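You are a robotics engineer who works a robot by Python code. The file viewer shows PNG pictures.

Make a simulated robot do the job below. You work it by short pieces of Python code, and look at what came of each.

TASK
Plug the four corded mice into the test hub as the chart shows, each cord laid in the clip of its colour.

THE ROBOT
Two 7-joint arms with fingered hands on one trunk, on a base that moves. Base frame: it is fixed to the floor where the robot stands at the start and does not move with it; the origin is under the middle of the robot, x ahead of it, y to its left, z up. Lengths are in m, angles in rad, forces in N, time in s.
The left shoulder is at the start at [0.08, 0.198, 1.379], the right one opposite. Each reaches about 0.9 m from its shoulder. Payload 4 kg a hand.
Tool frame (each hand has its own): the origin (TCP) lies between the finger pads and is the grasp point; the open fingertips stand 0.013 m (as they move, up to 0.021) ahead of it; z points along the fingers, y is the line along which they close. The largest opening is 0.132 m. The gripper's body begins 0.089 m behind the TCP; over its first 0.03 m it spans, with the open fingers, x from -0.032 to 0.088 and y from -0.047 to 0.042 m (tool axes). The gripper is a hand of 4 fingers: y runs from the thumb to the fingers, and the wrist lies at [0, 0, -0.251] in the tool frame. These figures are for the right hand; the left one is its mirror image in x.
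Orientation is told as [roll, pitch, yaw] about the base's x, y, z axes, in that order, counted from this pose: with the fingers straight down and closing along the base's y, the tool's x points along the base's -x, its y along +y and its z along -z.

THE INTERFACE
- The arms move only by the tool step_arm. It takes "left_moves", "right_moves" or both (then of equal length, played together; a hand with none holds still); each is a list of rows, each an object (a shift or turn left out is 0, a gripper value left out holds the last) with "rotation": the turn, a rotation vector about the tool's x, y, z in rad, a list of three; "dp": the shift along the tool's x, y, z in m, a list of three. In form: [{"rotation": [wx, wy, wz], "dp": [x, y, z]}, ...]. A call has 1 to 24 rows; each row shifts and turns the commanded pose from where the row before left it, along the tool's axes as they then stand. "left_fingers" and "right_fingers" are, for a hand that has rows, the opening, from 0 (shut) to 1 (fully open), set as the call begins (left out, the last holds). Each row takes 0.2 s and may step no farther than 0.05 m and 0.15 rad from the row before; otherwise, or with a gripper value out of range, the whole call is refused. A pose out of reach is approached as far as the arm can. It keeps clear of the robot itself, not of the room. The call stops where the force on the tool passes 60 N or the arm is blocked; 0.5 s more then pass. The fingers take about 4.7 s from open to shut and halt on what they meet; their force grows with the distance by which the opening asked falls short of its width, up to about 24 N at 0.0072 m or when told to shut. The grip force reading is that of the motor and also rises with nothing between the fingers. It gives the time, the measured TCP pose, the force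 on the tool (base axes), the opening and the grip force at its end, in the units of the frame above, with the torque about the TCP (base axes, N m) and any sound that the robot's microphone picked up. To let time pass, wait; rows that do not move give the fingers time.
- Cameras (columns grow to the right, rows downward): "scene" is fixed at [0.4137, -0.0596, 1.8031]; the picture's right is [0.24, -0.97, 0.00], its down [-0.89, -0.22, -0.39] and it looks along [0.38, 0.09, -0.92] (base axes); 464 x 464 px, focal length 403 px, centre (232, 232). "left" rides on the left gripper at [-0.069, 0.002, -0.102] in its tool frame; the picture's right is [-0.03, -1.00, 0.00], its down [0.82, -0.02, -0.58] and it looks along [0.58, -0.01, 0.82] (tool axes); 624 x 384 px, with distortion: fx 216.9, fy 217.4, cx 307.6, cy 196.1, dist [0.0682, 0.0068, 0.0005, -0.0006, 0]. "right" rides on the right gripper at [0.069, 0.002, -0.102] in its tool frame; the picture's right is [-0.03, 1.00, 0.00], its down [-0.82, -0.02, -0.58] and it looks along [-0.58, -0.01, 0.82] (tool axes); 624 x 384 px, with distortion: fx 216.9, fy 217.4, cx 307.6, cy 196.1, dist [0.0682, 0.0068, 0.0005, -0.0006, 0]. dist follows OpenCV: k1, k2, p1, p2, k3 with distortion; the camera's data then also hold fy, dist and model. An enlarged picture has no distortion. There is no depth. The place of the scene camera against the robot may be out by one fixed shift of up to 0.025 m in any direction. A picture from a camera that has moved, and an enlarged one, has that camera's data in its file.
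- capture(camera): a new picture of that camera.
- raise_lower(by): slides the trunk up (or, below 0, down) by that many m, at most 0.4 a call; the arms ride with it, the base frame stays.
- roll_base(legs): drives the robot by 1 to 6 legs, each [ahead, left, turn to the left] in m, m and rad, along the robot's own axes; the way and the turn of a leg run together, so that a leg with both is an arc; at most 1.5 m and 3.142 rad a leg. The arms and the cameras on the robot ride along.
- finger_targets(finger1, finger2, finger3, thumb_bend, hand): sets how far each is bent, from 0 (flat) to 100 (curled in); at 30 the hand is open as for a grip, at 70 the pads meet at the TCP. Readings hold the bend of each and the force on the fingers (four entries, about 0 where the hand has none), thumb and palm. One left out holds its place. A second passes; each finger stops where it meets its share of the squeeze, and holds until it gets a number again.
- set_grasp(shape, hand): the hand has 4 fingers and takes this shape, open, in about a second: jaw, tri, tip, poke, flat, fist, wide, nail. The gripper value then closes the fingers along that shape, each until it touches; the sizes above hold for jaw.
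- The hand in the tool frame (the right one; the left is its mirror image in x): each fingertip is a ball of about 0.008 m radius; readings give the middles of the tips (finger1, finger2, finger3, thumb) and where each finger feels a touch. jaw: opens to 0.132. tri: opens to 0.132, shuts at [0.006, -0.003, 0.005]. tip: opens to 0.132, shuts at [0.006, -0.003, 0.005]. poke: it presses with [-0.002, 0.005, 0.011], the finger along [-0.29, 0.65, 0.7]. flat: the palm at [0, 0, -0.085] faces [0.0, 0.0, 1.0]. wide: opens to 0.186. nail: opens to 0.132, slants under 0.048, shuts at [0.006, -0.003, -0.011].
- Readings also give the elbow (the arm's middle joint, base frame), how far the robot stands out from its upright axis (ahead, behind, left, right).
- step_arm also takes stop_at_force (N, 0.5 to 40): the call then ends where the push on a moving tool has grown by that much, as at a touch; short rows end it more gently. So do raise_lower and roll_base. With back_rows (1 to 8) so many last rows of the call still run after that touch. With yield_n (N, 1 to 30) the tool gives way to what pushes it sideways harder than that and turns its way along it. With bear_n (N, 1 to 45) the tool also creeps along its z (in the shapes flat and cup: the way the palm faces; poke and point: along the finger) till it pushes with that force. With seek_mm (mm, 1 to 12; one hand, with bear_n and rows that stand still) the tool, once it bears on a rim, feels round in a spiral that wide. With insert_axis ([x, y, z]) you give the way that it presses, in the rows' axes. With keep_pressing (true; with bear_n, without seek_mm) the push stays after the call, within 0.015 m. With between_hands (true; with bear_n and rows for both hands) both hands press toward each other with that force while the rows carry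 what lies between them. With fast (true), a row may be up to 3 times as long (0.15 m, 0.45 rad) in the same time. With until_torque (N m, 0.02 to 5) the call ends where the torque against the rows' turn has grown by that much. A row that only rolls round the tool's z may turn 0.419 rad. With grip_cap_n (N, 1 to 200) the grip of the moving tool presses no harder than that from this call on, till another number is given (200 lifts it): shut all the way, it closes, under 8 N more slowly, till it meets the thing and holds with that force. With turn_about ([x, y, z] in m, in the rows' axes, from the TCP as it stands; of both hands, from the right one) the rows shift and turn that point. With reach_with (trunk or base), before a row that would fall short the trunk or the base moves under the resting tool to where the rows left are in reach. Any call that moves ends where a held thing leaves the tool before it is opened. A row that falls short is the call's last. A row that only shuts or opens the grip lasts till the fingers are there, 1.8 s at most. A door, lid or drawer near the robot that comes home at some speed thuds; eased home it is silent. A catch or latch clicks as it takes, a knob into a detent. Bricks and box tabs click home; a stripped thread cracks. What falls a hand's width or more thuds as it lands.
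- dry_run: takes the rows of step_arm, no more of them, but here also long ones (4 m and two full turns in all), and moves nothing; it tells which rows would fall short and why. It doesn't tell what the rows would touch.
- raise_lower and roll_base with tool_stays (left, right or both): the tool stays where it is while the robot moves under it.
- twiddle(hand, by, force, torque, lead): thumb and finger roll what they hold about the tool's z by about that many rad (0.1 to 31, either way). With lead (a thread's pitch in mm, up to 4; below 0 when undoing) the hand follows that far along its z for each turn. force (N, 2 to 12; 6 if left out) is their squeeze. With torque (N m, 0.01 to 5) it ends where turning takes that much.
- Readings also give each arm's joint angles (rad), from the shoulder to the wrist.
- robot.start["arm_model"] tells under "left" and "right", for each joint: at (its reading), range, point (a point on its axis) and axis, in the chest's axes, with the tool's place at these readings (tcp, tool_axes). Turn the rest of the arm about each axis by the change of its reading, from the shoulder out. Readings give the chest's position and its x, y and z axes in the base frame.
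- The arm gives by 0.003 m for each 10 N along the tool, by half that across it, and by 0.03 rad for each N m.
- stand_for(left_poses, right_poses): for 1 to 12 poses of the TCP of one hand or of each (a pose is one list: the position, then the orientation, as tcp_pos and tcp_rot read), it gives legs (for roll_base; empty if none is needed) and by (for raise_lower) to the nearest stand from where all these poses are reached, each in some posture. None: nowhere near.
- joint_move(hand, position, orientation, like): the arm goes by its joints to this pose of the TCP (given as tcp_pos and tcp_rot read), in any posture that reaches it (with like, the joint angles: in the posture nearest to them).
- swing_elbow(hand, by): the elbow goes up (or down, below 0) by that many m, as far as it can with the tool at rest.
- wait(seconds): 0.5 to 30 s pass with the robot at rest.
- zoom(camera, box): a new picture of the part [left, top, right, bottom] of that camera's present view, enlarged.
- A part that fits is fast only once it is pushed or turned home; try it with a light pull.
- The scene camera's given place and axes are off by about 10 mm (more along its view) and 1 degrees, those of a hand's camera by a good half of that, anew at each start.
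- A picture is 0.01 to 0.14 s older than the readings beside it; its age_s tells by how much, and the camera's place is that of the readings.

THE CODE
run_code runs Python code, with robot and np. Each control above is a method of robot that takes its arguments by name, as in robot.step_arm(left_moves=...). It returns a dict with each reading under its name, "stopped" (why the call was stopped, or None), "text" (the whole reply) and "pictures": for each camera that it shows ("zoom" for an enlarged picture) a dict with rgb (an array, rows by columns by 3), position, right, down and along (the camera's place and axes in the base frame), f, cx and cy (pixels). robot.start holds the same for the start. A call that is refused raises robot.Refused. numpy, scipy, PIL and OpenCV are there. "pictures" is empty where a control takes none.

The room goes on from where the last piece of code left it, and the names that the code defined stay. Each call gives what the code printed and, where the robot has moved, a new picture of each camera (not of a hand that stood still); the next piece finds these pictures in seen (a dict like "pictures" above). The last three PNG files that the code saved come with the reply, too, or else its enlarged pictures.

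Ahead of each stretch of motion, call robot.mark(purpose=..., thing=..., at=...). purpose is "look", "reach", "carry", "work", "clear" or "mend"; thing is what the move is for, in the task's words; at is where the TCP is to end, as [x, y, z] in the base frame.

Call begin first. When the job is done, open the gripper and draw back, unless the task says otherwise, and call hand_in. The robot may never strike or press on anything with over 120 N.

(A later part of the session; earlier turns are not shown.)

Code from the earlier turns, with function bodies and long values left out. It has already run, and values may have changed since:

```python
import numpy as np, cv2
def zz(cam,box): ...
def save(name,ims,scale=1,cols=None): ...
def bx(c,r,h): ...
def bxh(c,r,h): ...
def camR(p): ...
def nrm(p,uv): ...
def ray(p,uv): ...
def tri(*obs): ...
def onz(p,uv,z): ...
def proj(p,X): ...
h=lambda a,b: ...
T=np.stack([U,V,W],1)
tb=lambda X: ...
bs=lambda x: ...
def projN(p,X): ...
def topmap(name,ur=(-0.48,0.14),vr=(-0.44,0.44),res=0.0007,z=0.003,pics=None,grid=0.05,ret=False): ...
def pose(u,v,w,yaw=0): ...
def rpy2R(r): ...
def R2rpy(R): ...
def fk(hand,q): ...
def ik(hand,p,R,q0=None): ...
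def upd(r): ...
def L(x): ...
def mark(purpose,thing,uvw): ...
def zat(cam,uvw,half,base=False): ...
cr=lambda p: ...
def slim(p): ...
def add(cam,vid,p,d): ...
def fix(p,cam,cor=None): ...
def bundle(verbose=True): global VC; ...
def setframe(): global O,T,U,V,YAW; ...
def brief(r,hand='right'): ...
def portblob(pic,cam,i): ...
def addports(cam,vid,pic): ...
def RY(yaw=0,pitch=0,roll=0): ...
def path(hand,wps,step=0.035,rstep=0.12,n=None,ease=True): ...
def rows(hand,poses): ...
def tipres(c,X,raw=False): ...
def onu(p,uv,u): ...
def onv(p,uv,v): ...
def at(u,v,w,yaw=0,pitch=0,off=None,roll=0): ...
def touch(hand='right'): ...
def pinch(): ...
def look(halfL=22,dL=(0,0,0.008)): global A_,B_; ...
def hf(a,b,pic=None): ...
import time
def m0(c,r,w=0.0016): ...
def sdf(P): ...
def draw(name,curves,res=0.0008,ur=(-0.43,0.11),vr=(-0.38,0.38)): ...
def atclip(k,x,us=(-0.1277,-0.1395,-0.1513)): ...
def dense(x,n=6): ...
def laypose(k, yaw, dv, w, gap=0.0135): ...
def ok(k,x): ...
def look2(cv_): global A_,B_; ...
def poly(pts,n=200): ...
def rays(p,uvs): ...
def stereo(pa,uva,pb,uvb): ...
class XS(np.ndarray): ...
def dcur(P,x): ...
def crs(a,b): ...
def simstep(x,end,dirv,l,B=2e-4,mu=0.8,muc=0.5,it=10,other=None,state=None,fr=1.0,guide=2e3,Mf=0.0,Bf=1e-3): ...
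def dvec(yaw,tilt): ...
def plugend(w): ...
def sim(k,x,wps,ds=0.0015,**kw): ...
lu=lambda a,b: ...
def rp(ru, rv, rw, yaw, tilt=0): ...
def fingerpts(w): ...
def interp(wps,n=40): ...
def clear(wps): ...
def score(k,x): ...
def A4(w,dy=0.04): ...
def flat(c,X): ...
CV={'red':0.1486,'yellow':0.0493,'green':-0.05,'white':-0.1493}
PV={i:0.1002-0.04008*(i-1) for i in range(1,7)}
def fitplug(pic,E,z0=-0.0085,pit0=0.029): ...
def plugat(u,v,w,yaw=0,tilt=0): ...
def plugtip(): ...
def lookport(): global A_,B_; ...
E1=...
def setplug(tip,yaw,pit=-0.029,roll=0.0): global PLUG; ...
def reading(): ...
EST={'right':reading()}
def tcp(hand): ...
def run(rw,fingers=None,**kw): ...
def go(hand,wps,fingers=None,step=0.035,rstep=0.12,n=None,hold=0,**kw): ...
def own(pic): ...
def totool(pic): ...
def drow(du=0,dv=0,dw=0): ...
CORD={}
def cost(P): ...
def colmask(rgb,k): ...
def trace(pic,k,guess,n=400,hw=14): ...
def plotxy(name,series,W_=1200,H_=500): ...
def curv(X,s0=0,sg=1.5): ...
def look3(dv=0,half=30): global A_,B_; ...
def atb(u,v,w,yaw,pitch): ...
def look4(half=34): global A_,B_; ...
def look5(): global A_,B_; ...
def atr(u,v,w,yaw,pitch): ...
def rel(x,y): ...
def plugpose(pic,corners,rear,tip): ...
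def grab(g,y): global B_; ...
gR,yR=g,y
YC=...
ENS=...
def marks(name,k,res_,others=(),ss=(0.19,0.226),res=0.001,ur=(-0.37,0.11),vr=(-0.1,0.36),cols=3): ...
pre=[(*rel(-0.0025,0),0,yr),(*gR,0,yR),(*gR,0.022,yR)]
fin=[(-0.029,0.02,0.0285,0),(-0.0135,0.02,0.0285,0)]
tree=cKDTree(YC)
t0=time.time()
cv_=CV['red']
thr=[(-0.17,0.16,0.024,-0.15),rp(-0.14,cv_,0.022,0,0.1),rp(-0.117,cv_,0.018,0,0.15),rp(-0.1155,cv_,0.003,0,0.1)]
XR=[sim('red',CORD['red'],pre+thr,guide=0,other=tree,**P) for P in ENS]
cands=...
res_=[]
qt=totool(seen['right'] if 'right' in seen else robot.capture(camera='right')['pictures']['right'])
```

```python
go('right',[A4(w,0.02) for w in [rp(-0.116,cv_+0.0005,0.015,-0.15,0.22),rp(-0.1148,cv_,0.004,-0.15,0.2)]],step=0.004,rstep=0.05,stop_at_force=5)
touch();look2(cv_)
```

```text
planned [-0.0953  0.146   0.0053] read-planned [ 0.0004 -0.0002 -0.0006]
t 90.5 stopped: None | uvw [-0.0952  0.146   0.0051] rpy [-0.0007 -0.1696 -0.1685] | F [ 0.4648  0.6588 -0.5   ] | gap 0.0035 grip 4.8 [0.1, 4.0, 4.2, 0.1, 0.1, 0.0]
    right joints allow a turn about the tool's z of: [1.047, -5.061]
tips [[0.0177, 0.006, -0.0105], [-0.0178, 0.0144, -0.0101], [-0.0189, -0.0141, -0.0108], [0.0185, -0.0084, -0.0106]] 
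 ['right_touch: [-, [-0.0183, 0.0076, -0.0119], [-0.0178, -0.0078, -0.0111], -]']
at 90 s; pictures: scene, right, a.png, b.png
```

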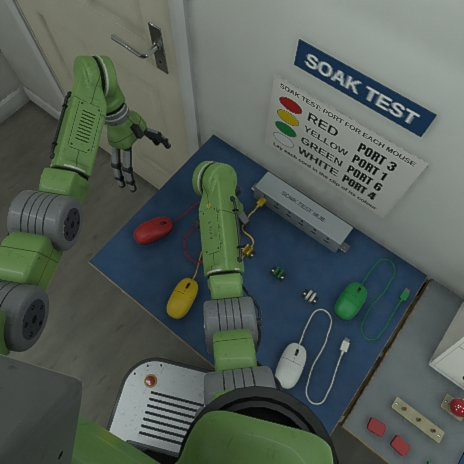

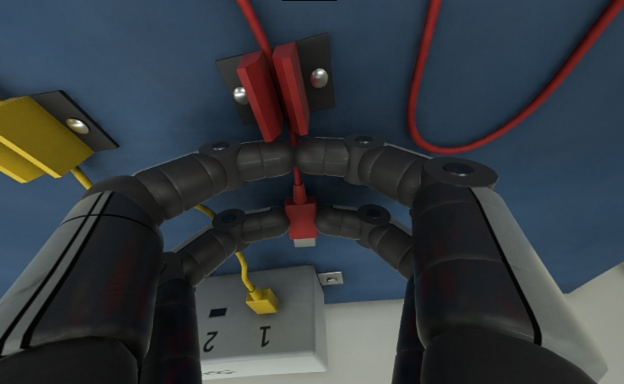

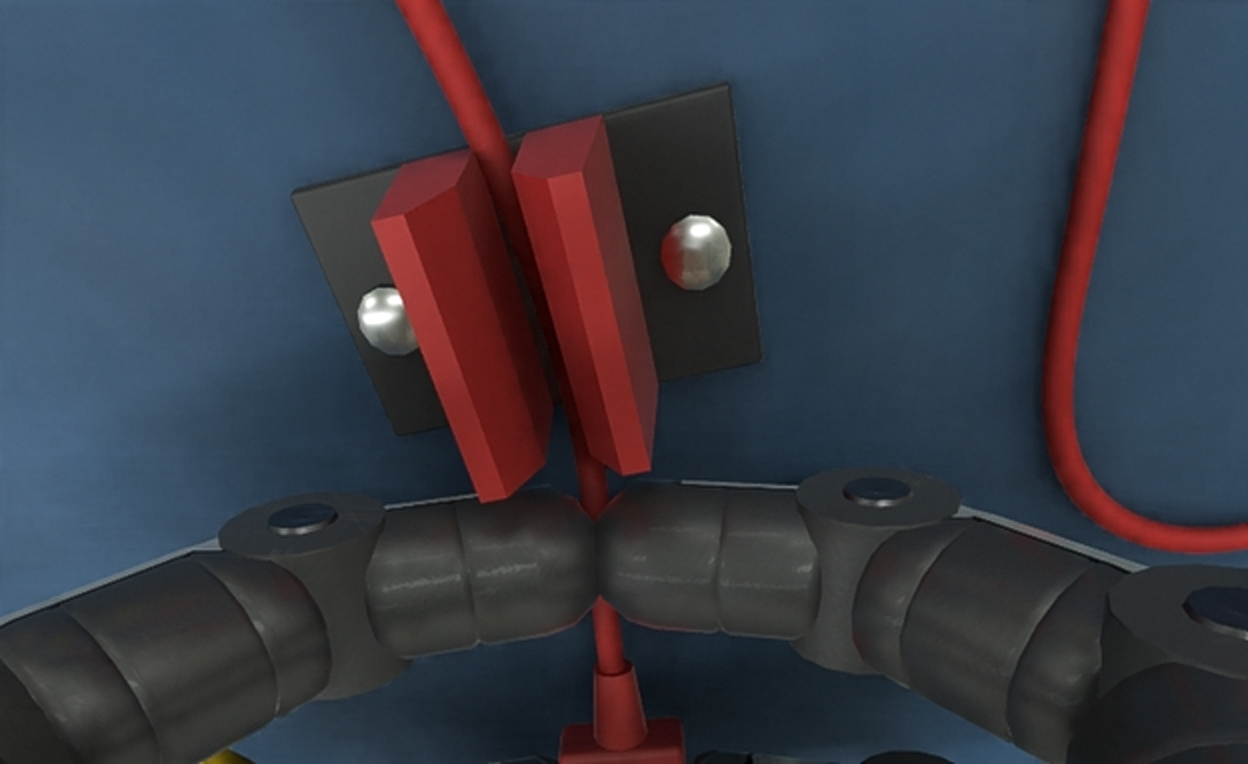

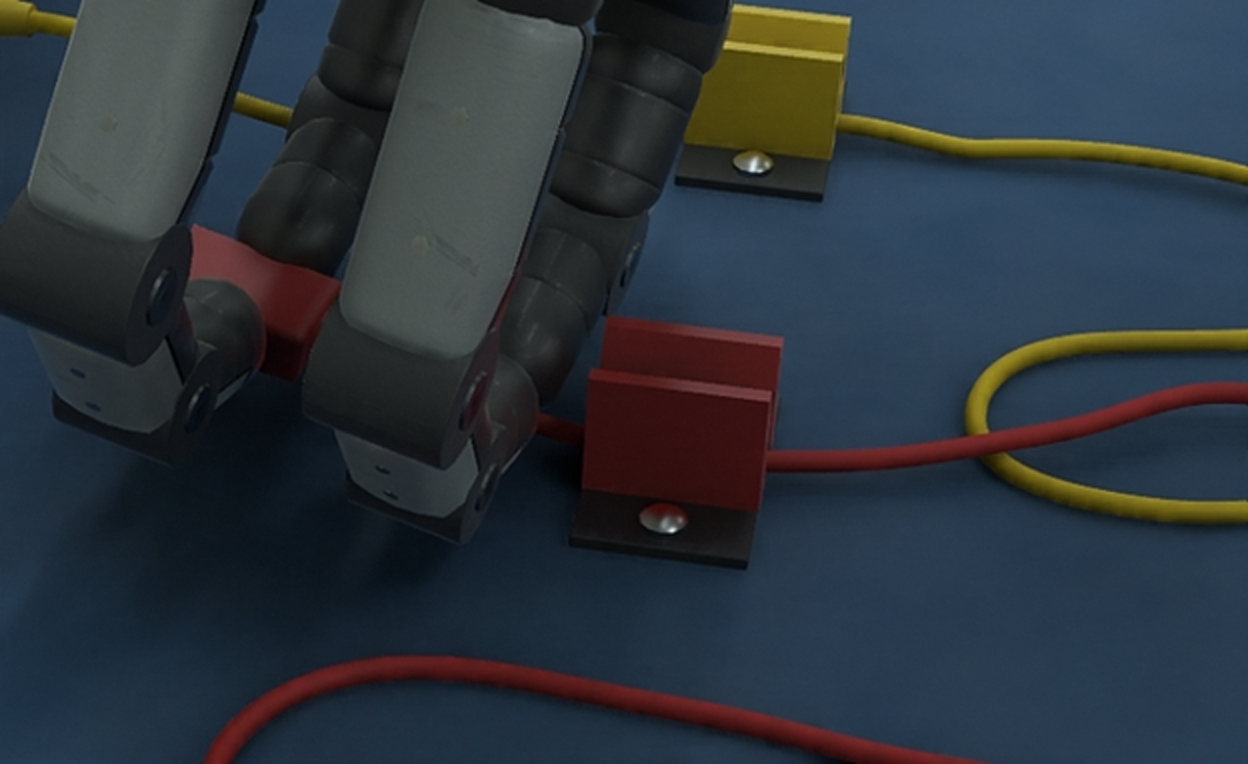

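```python
pull=[rp(-0.098,cv_+0.004,0.003,0.25,0.1),rp(-0.075,cv_+0.025,0.003,0.55,0.1),rp(-0.05,cv_+0.048,0.003,0.5,0.15)]
pull2=[rp(-0.015,cv_+0.06,0.003,0.3,0.3),rp(0.022,cv_+0.064,0.004,0.2,0.42)]
print(robot.dry_run(right_moves=rows('right',path('right',[A4(w,0.02) for w in pull+pull2],0.012,0.1)))['text'],pull2[-1])
robot.mark(purpose='work',thing='draw the red cord through the red clip',at=L(A4(pull2[-1],0.02)[0]))
go('right',[A4(w,0.02) for w in pull],step=0.008,rstep=0.08,fingers=0,grip_cap_n=14,stop_at_force=6);touch()
B_=zat('left',[-0.15,cv_,0.01],55);save('b.png',[B_['rgb'][::-1,::-1]],scale=2)
```

```text
right hand would fall short: row 17 (row 17: the arm is stretched; short by 0.012 m and 0.052 rad; the last pose is in reach with the trunk moved by -0.05 m; with reach_with the robot looks for a place from which the rows are in reach)
right fingertips at the last pose, as now bent (base frame): [[1.011, 0.08, 0.812], [1.044, 0.079, 0.826], [1.037, 0.052, 0.826], [1.007, 0.066, 0.813]] (np.float64(0.057413025442349205), np.float64(0.21977857564488815), np.float64(0.01937466478764606), 0.2, 0.42)
planned [-0.0332  0.2062  0.0033] read-planned [ 0.0015 -0.0011 -0.    ]
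t 95.4 stopped: None | uvw [-0.0328  0.2058  0.0033] rpy [ 0.0011 -0.1199  0.4802] | F [-0.4835  0.3259 -0.6   ] | gap 0.0027 grip 13.9 [0.0, 11.0, 11.3, 0.0, 0.0, 0.0]
    right joints allow a turn about the tool's z of: [1.571, -4.363]
tips [[0.0177, 0.006, -0.0105], [-0.0182, 0.0139, -0.012], [-0.0178, -0.0129, -0.0118], [0.0186, -0.0076, -0.0111]] 
 ['right_touch: [-, [-0.0207, 0.0078, -0.0089], [-0.017, -0.0075, -0.0089], -]']
at 95 s; pictures: scene, right, b.png
```

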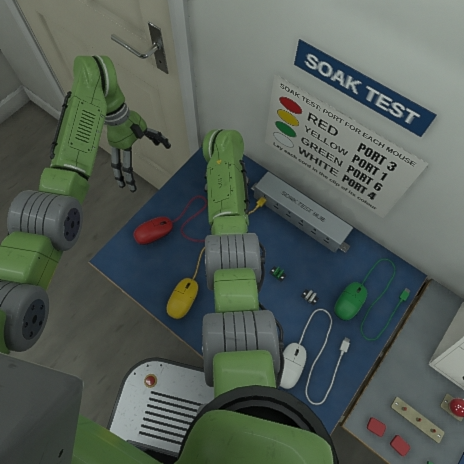

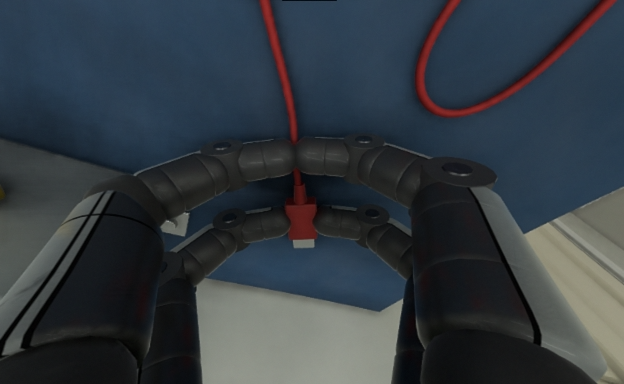

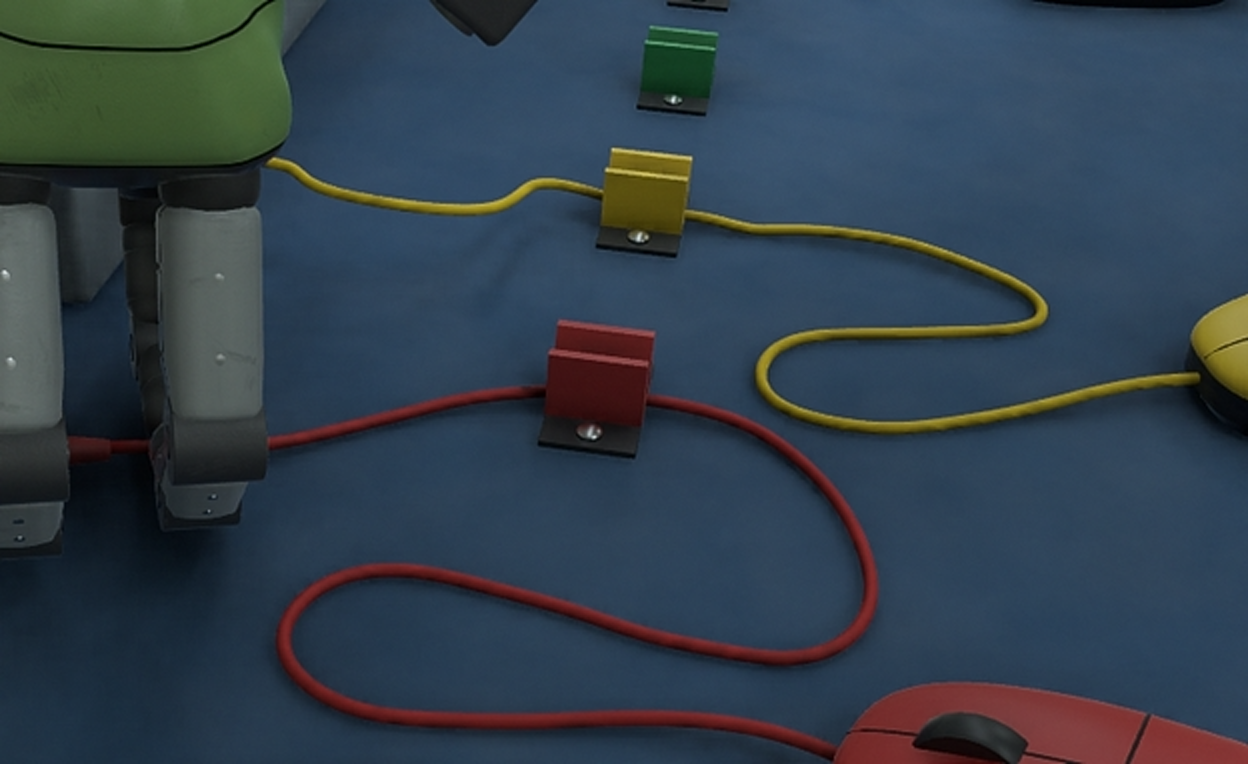

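```python
pull2=[rp(-0.012,cv_+0.06,0.003,0.35,0.38),rp(0.028,cv_+0.066,0.0055,0.3,0.58)]
t=robot.dry_run(right_moves=rows('right',path('right',[A4(w,0.02) for w in pull2],0.008,0.08)))['text'];print(t)
if t.startswith('every'):
    go('right',[A4(w,0.02) for w in pull2],step=0.008,rstep=0.08,stop_at_force=6);touch()
    B_=zat('left',[-0.13,cv_,0.01],55);save('b.png',[B_['rgb'][::-1,::-1]],scale=2)
    B_=zz('right',[250,195,354,259]);save('a.png',[B_],scale=2)
```

```text
every row is in reach
right fingertips at the last pose, as now bent (base frame): [[1.016, 0.08, 0.813], [1.046, 0.083, 0.834], [1.042, 0.056, 0.834], [1.013, 0.067, 0.814]]
planned [0.0477 0.221  0.0146] read-planned [ 0.0001  0.0003 -0.0007]
t 99.3 stopped: None | uvw [0.0477 0.2211 0.0144] rpy [-0.0007 -0.5492  0.2807] | F [ 0.3565 -0.0541  0.2   ] | gap 0.0027 grip 13.9 [0.1, 11.1, 11.2, 0.0, 0.0, 0.1]
    right joints allow a turn about the tool's z of: [1.047, -4.887]
tips [[0.0177, 0.006, -0.0105], [-0.0182, 0.0139, -0.012], [-0.0178, -0.0129, -0.0118], [0.0186, -0.0076, -0.0111]] 
 ['right_touch: [-, [-0.0187, 0.0079, -0.009], [-0.0173, -0.0075, -0.0087], -]']
at 99 s; pictures: scene, right, b.png, a.png
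```

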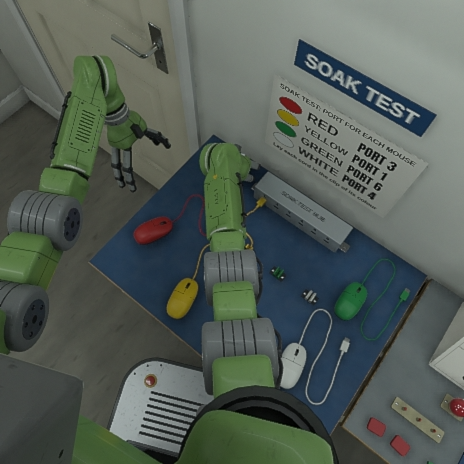

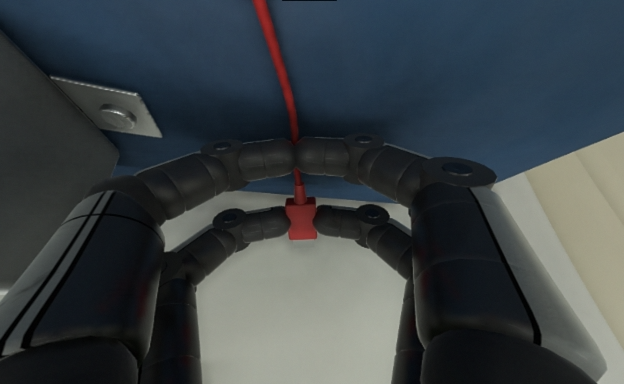

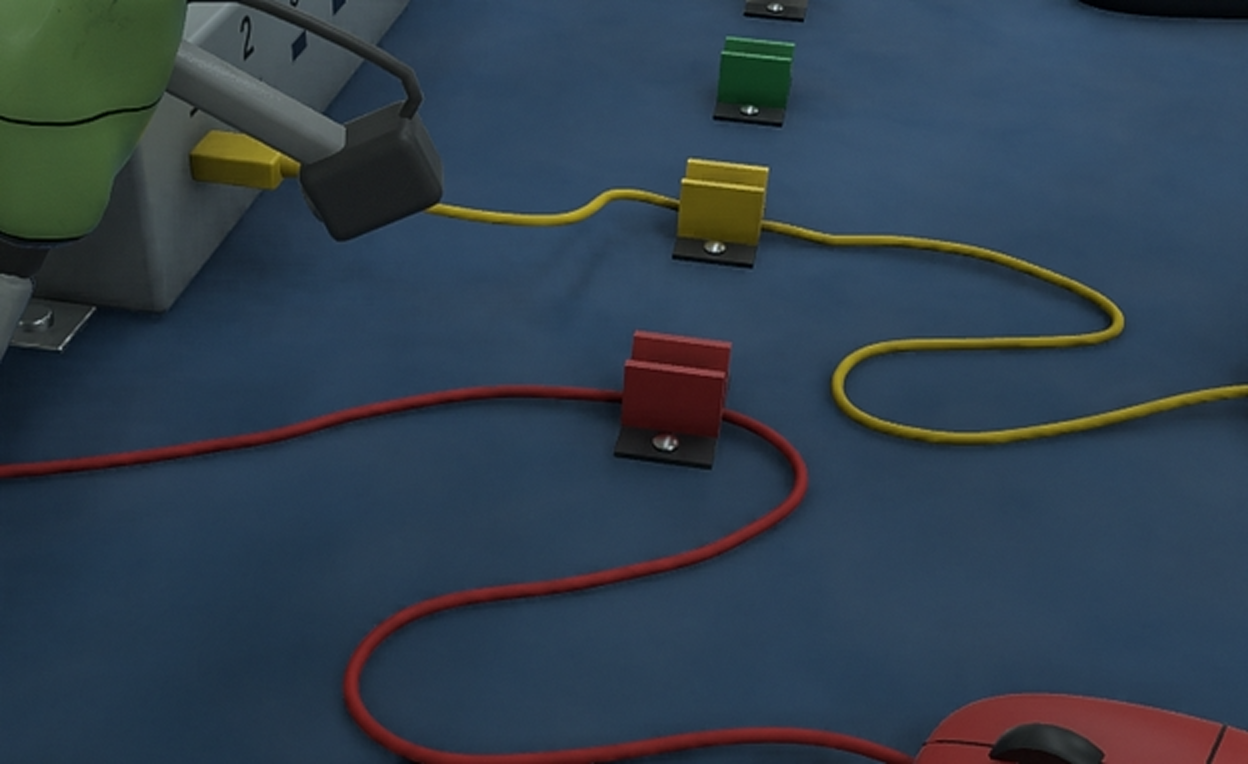

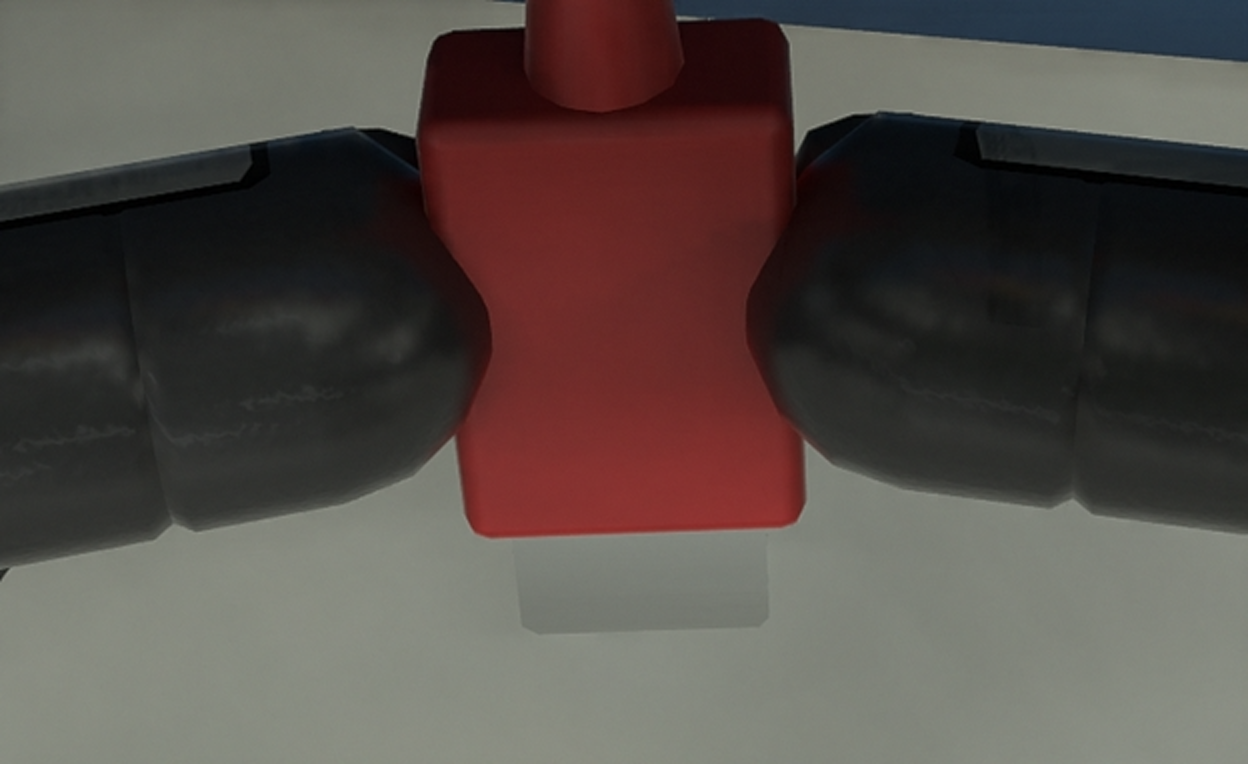

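```python
FB=np.array([(x,s*(y0+y),0.008+z) for x,y0 in[(0,0.014),(-0.036,0.0065)] for s in(1,-1) for y,z in[(0,0),(0.01,0.0045),(0.0207,0.0095),(0.03,0.022),(0.04,0.035),(0.037,0.05)]]+[(0.015,0,0.008)])
def clearw(wps,tr=None):
    o=[]
    for w in interp(wps,60)[0]:
        P=fingerpts(w);o.append((sdf(P).min()-0.0105,(tr.query(P)[0].min()-0.0105-0.004) if tr is not None else 1))
    o=np.array(o);return o.min(0).round(4),o.argmin(0)
qt=totool(B_);t_=np.mean([onz(qt,h(*uv),-0.0105) for uv in [(539,634),(760,627)]],0);print(t_)
Y_=np.mean([onz(qt,h(*uv),-0.0105) for uv in [(528,628),(752,620)]],0);print('yellow was',Y_)
fitplug(B_,{'L':[(418,140),(465,512)],'R':[(793,130),(805,480)],'F':[(490,539),(785,526)],'B':[(450,32),(765,18)],'mL':[(514,540),(522,620)],'mR':[(767,530),(769,610)]})
fitplug(B_,E1)
setplug(t_+[0,0,0.0014],0.012,-0.032)
XR2=[sim('red',o[-1],[thr[-1]]+pull+pull2,guide=0,other=tree,**P)[-1] for P,o in zip(ENS,XR)]
for arc in ([rp(0.016,0.212,0.042,0.2,0.45),rp(0.012,0.17,0.068,-0.1,0.35),rp(0.0,0.11,0.068,-0.4,0.3),rp(-0.045,0.055,0.062,-0.55,0.2),rp(-0.066,0.03,0.045,-0.3,0.1),(-0.031,0.02,0.029,0,0)],
            [rp(-0.005,0.21,0.03,0.2,0.4),rp(-0.055,0.18,0.042,-0.1,0.25),rp(-0.066,0.11,0.043,-0.4,0.2),rp(-0.066,0.05,0.04,-0.35,0.1),(-0.031,0.02,0.029,0,0)]):
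    wps=[pull2[-1]]+arc;print(clearw(wps,tree))
    for P,x in zip(ENS,XR2): print([atclip('red',np.array(x))[0] for x in sim('red',x,wps+fin[1:],guide=0,other=tree,**P)])
    print(robot.dry_run(right_moves=rows('right',path('right',[A4(w,0.02) for w in arc],0.018,0.1)))['text'])
```

```text
[-0.0411  0.0009 -0.0105]
yellow was [-0.0406  0.0004 -0.0105]
plug in hand [-0.0197  0.0006 -0.0088 -0.0069 -0.0508  0.0126] res 1.1 tip [-0.0417  0.0009 -0.0099]
plug in hand [-0.019   0.0002 -0.009  -0.0085 -0.0395  0.0148] res 1.1 tip [-0.041   0.0005 -0.0099]
(array([0.0054, 0.0278]), array([35, 39]))
[(-0.8, 1.0), (-0.9, 0.8), (-0.9, 0.6), (-0.9, 1.0), (-0.9, 1.4), (-1.0, 2.0), (-1.2, 2.3)]
[(-1.1, 0.9), (-1.2, 0.6), (-1.2, 0.6), (-1.2, 0.7), (-1.1, 2.1), (-1.1, 3.2), (-1.1, 3.6)]
[(-1.0, 1.1), (-1.2, 0.8), (-1.2, 0.6), (-1.2, 0.7), (-1.3, 1.1), (-1.2, 1.8), (-1.2, 2.2)]
[(-0.8, 1.1), (-1.1, 0.8), (-1.5, 0.7), (-1.3, 0.6), (-1.1, 0.4), (-1.4, 0.4), (-2.2, 0.6)]
every row is in reach
right fingertips at the last pose, as now bent (base frame): [[0.849, -0.057, 0.836], [0.885, -0.066, 0.837], [0.873, -0.09, 0.837], [0.843, -0.069, 0.837]]
(array([0.0051, 0.0076]), array([31, 43]))
[(-1.4, 1.0), (-1.6, 0.9), (-1.2, 0.8), (-1.1, 1.2), (-1.1, 1.3), (-1.4, 1.6)]
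[(-1.3, 1.0), (-1.2, 0.9), (-0.9, 0.9), (-1.0, 1.3), (-1.3, 1.4), (-1.5, 1.7)]
[(-1.8, 1.2), (-1.9, 1.2), (-0.7, 1.0), (-1.1, 1.2), (-1.5, 1.2), (-1.6, 1.3)]
[(-1.5, 1.2), (-2.0, 1.2), (-0.7, 0.2), (-1.0, 0.1), (-4.5, 1.4), (-2.2, 1.1)]
every row is in reach
right fingertips at the last pose, as now bent (base frame): [[0.849, -0.057, 0.836], [0.885, -0.066, 0.837], [0.873, -0.09, 0.837], [0.844, -0.069, 0.837]]
at 99 s; pictures: scene
```

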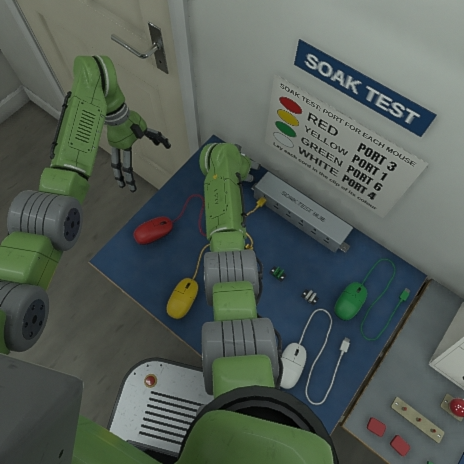

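```python
arc=[rp(0.016,0.212,0.042,0.2,0.45),rp(0.012,0.17,0.068,-0.1,0.35),rp(0.0,0.11,0.068,-0.4,0.3),rp(-0.045,0.055,0.062,-0.55,0.2),rp(-0.066,0.03,0.045,-0.3,0.1)]
robot.mark(purpose='carry',thing='red mouse plug to port 3',at=L(plugat(-0.004,PV[3],0.0324)[0]))
go('right',[A4(w,0.02) for w in arc]+[plugat(-0.005,PV[3],0.0324)],n=24,fingers=0,grip_cap_n=16);touch();print(plugtip())
B_=zz('right',[250,195,354,259]);save('a.png',[B_],scale=2)
A_=zat('left',[-0.11,0.09,0.01],50);save('b.png',[A_['rgb'][::-1,::-1]],scale=2)
```

```text
planned [-0.0464  0.0196  0.0246] read-planned [ 0.0006 -0.0012 -0.0005]
t 105.2 stopped: None | uvw [-0.0462  0.0193  0.0245] rpy [ 0.0009  0.0311 -0.0125] | F [0.1989 0.7553 0.6   ] | gap 0.0018 grip 15.8 [0.0, 12.9, 13.4, 0.0, 0.0, 0.1]
    right joints allow a turn about the tool's z of: [1.745, -4.363]
tips [[0.0183, 0.0046, -0.0098], [-0.0182, 0.0139, -0.012], [-0.0178, -0.0138, -0.0107], [0.0186, -0.0076, -0.0111]] 
 ['right_touch: [-, [-0.0189, 0.0075, -0.0087], [-0.0177, -0.0078, -0.009], -]']
(array([-0.0048,  0.0196,  0.0323]), array([ 0.0013, -0.0009, -0.0006]))
at 105 s; pictures: scene, right, a.png, b.png
```

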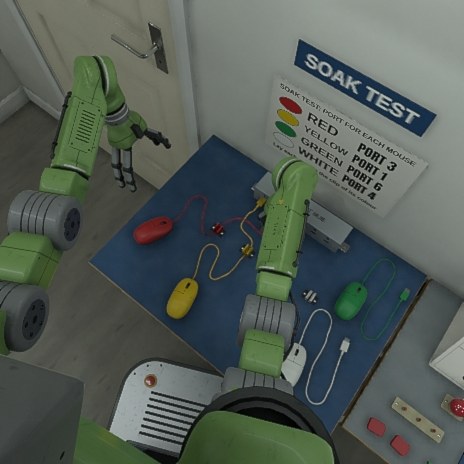

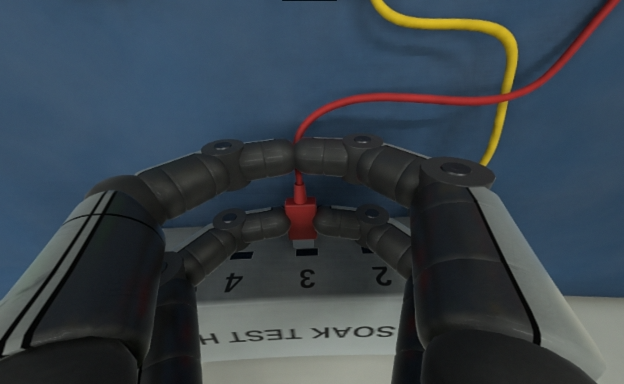

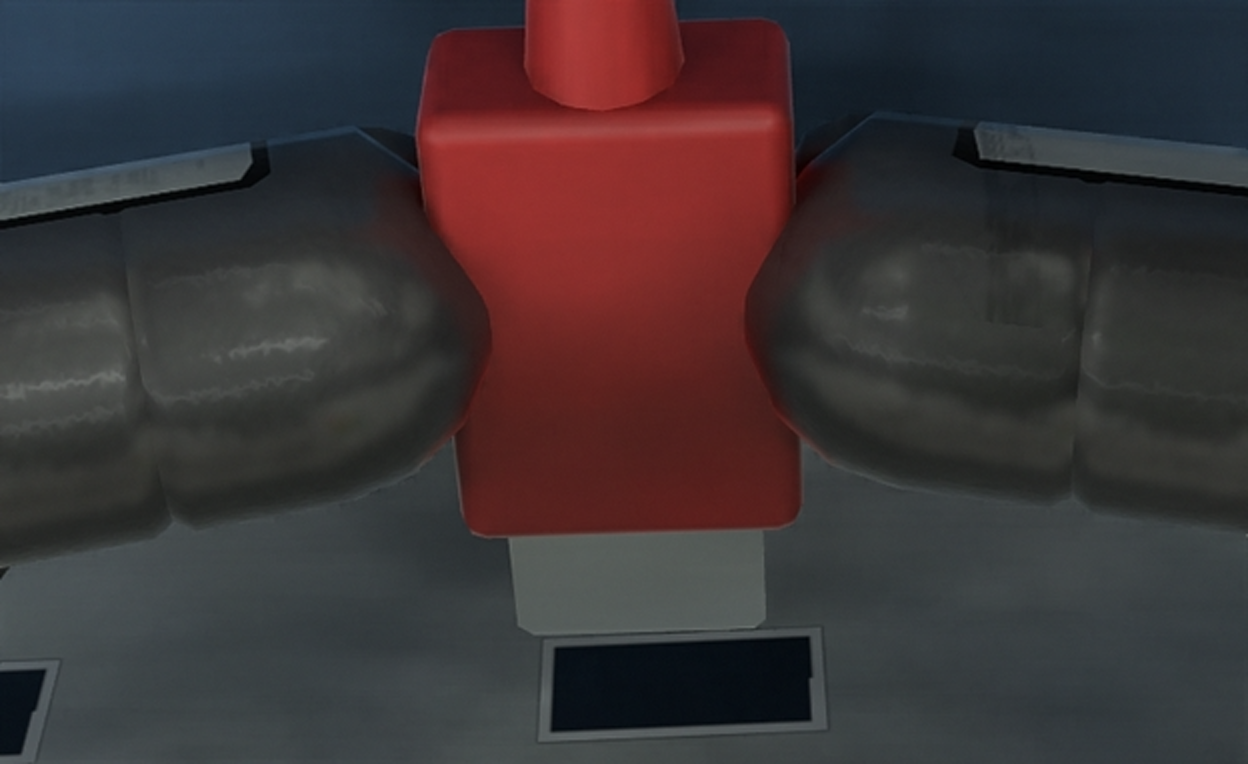

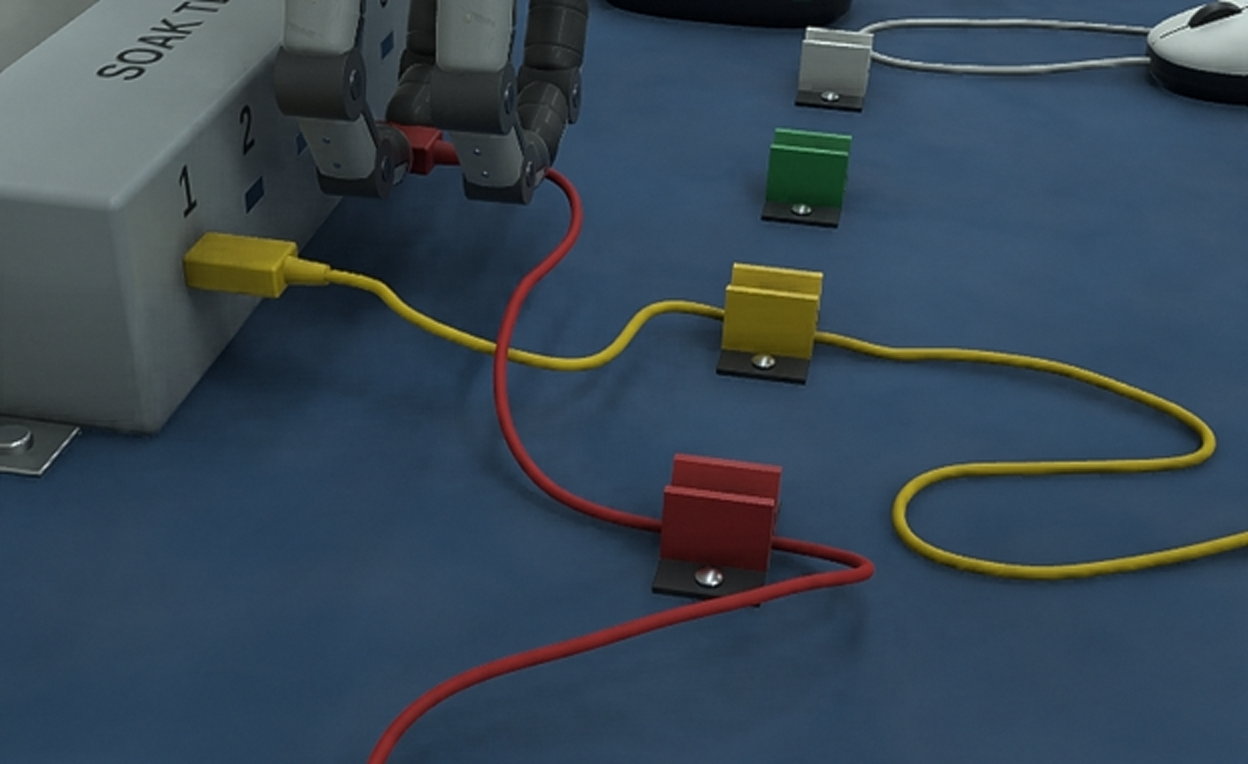

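```python
def portoff(pic,pc,tipc,yaw=0.01):
    q=own(pic);c=np.mean([onu(q,h(*uv),0.0005) for uv in pc],0)
    t_=np.mean([onz(totool(pic),h(*uv),-0.0105) for uv in tipc],0);setplug(t_+[0,0,0.0014],yaw,-0.032)
    print('port',c,'tip',plugtip());return c-plugtip()[0]
d=portoff(B_,[(554,647),(809,636),(811,721),(551,732)],[(534,635),(757,628)]);print(d)
robot.mark(purpose='work',thing='red mouse plug into port 3',at=L(plugat(0.009,PV[3],0.0324)[0]))
run([drow(0.0015,d[1]*0.6,d[2]*0.3),drow(0.0015,d[1]*0.4,d[2]*0.3)]+[drow(0.0012)]*7,stop_at_force=4);print(plugtip())
B_=zz('right',[250,195,354,259]);save('a.png',[B_],scale=2)
```

```text
port [0.0005 0.021  0.0325] tip (array([-0.0048,  0.0194,  0.0323]), array([ 0.0013, -0.0009, -0.0026]))
[0.0053 0.0015 0.0002]
planned [-0.0348  0.0208  0.0246] read-planned [-0.0035 -0.0003 -0.0004]
t 107.6 stopped: stopped in row 9 (right hand): the force on the tool changed by as much as was asked; the commanded pose now lies on the row's line, as far along as the tool got | uvw [-0.0383  0.0205  0.0241] rpy [ 0.0049  0.0282 -0.0138] | F [-1.0635  0.386  -0.5   ] | gap 0.0017 grip 16.0 [0.0, 13.2, 13.4, 0.1, 0.0, 0.1]
    right joints allow a turn about the tool's z of: [1.745, -4.363]
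    stopped in row 9 (right hand): the force on the tool changed by as much as was asked; the commanded pose now lies on the row's line, as far along as the tool got
(array([0.0031, 0.0206, 0.0321]), array([ 0.0052, -0.0039, -0.004 ]))
at 108 s; pictures: scene, right, a.png
```

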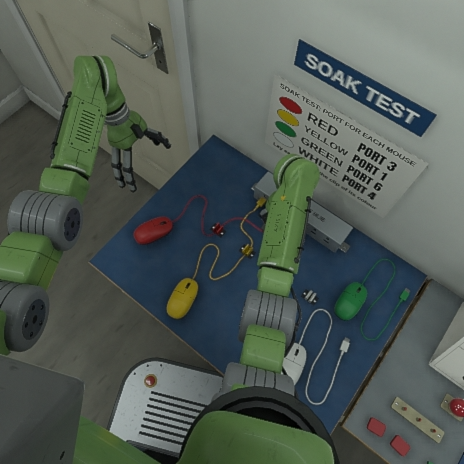

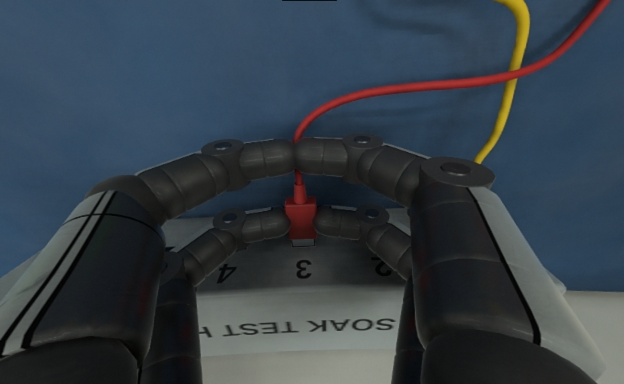

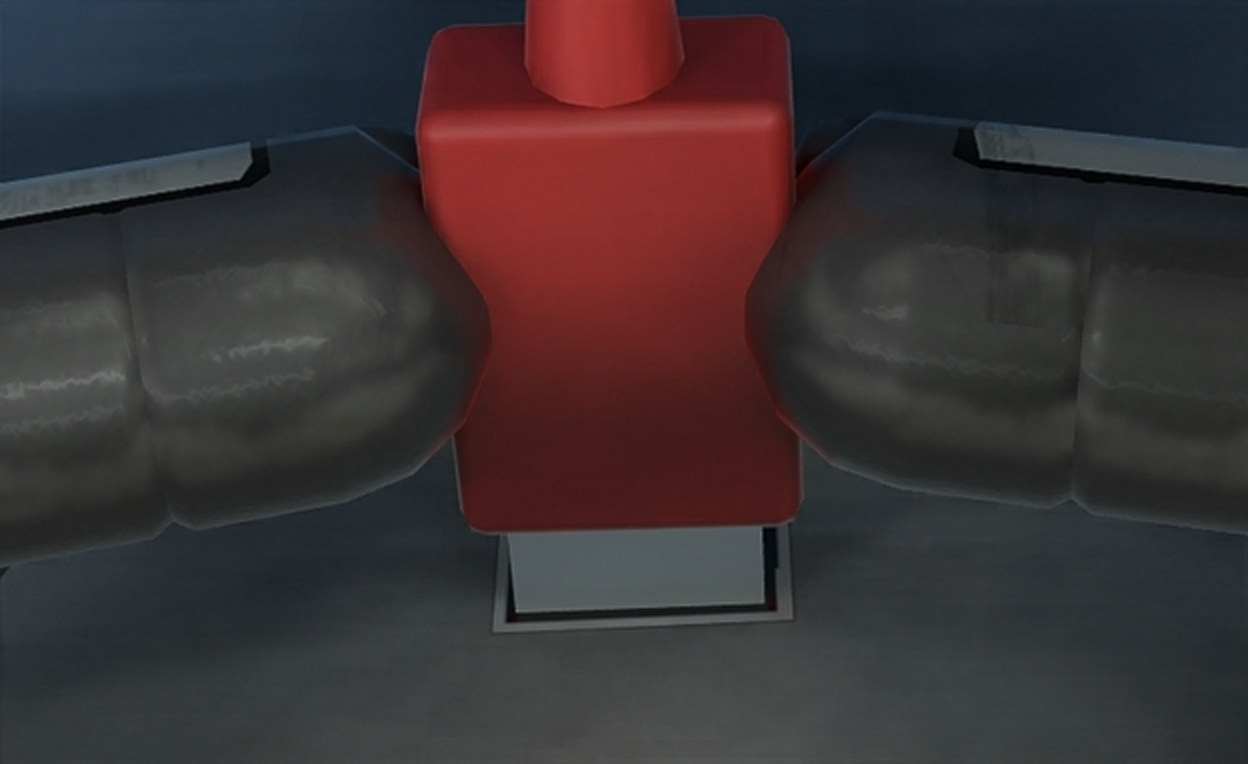

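```python
def home():
    global B_
    r=run([drow(0.0015)]*8+[drow()]*2,stop_at_force=18);f=-(T.T@r['right_force'])[0];print('push',f,r.get('right_mean force'))
    if 'snap' in r['text']:
        run([drow(-(f/2.1+0.0006)/4)]*4+[drow()]*2);EST['right']=reading()
    B_=zz('right',[250,195,354,259]);save('a.png',[B_],scale=2)
home()
A_=zat('left',[-0.11,0.09,0.01],50);save('b.png',[A_['rgb'][::-1,::-1]],scale=2)
```

```text
planned [-0.0263  0.0205  0.0241] read-planned [-0.0041  0.0001 -0.0008]
t 109.8 stopped: None | uvw [-0.0304  0.0206  0.0233] rpy [ 0.0038  0.0301 -0.0158] | F [-12.0036  -0.5332   1.5   ] | gap 0.0017 grip 15.5 [0.1, 13.7, 14.7, 0.0, 0.0, 0.0]
    right joints allow a turn about the tool's z of: [1.745, -4.363]
    heard: snap
push 12.003569569271983 [-10.69, 4.39, 1.9]
Traceback (most recent call last):
  File "code80", line 8, in <module>
    home()
    ~~~~^^
  File "code80", line 6, in home
    run([drow(-(f/2.1+0.0006)/4)]*4+[drow()]*2);EST['right']=reading()
    ~~~^^^^^^^^^^^^^^^^^^^^^^^^^^^^^^^^^^^^^^^^
  File "code45", line 13, in run
    r=upd(robot.step_arm(**a,**kw));p,R=EST['right']
          ~~~~~~~~~~~~~~^^^^^^^^^^
Refused: row 1 steps farther than a row can; nothing moved
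at 110 s; pictures: scene, right
```

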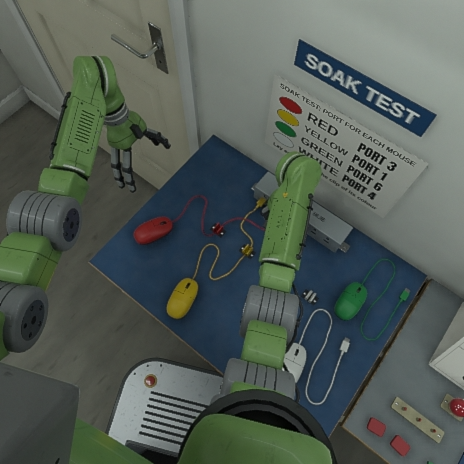

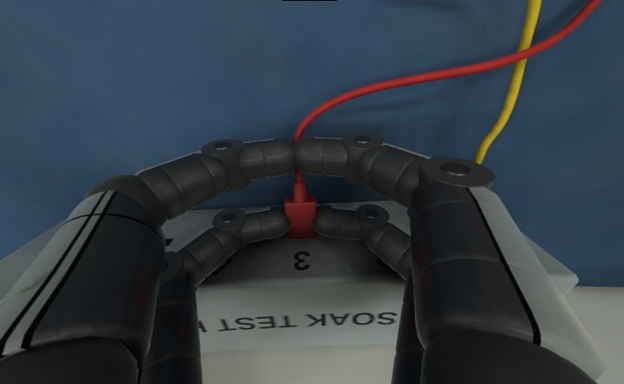

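```python
def tug(f):
    global B_
    r=run([drow(-min(f/2400+0.001,0.008)/4)]*4+[drow()]*2);EST['right']=reading();print(T.T@r['right_mean force'])
    B_=zz('right',[250,195,354,259]);save('a.png',[B_],scale=2)
def home():
    r=run([drow(0.0015)]*8+[drow()]*2,stop_at_force=18);f=-(T.T@r['right_force'])[0];print('push',f,r.get('right_mean force'))
    if 'snap' in r['text'] and f>8: tug(f)
    else: save('a.png',[zz('right',[250,195,354,259])],scale=2)
tug(11.6)
A_=zat('left',[-0.11,0.09,0.01],50);save('b.png',[A_['rgb'][::-1,::-1]],scale=2)
```

```text
planned [-0.0362  0.0206  0.0233] read-planned [ 0.0052 -0.0007  0.0013]
t 111.0 stopped: None | uvw [-0.031   0.0199  0.0246] rpy [-0.0017  0.0317 -0.0129] | F [-1.607   0.1319 -0.4   ] | gap 0.0017 grip 15.5 [0.0, 13.8, 13.8, 0.0, 0.1, 0.1]
    right joints allow a turn about the tool's z of: [1.745, -4.363]
[-1.4616  0.3875  0.49  ]
at 111 s; pictures: scene, a.png, b.png
```

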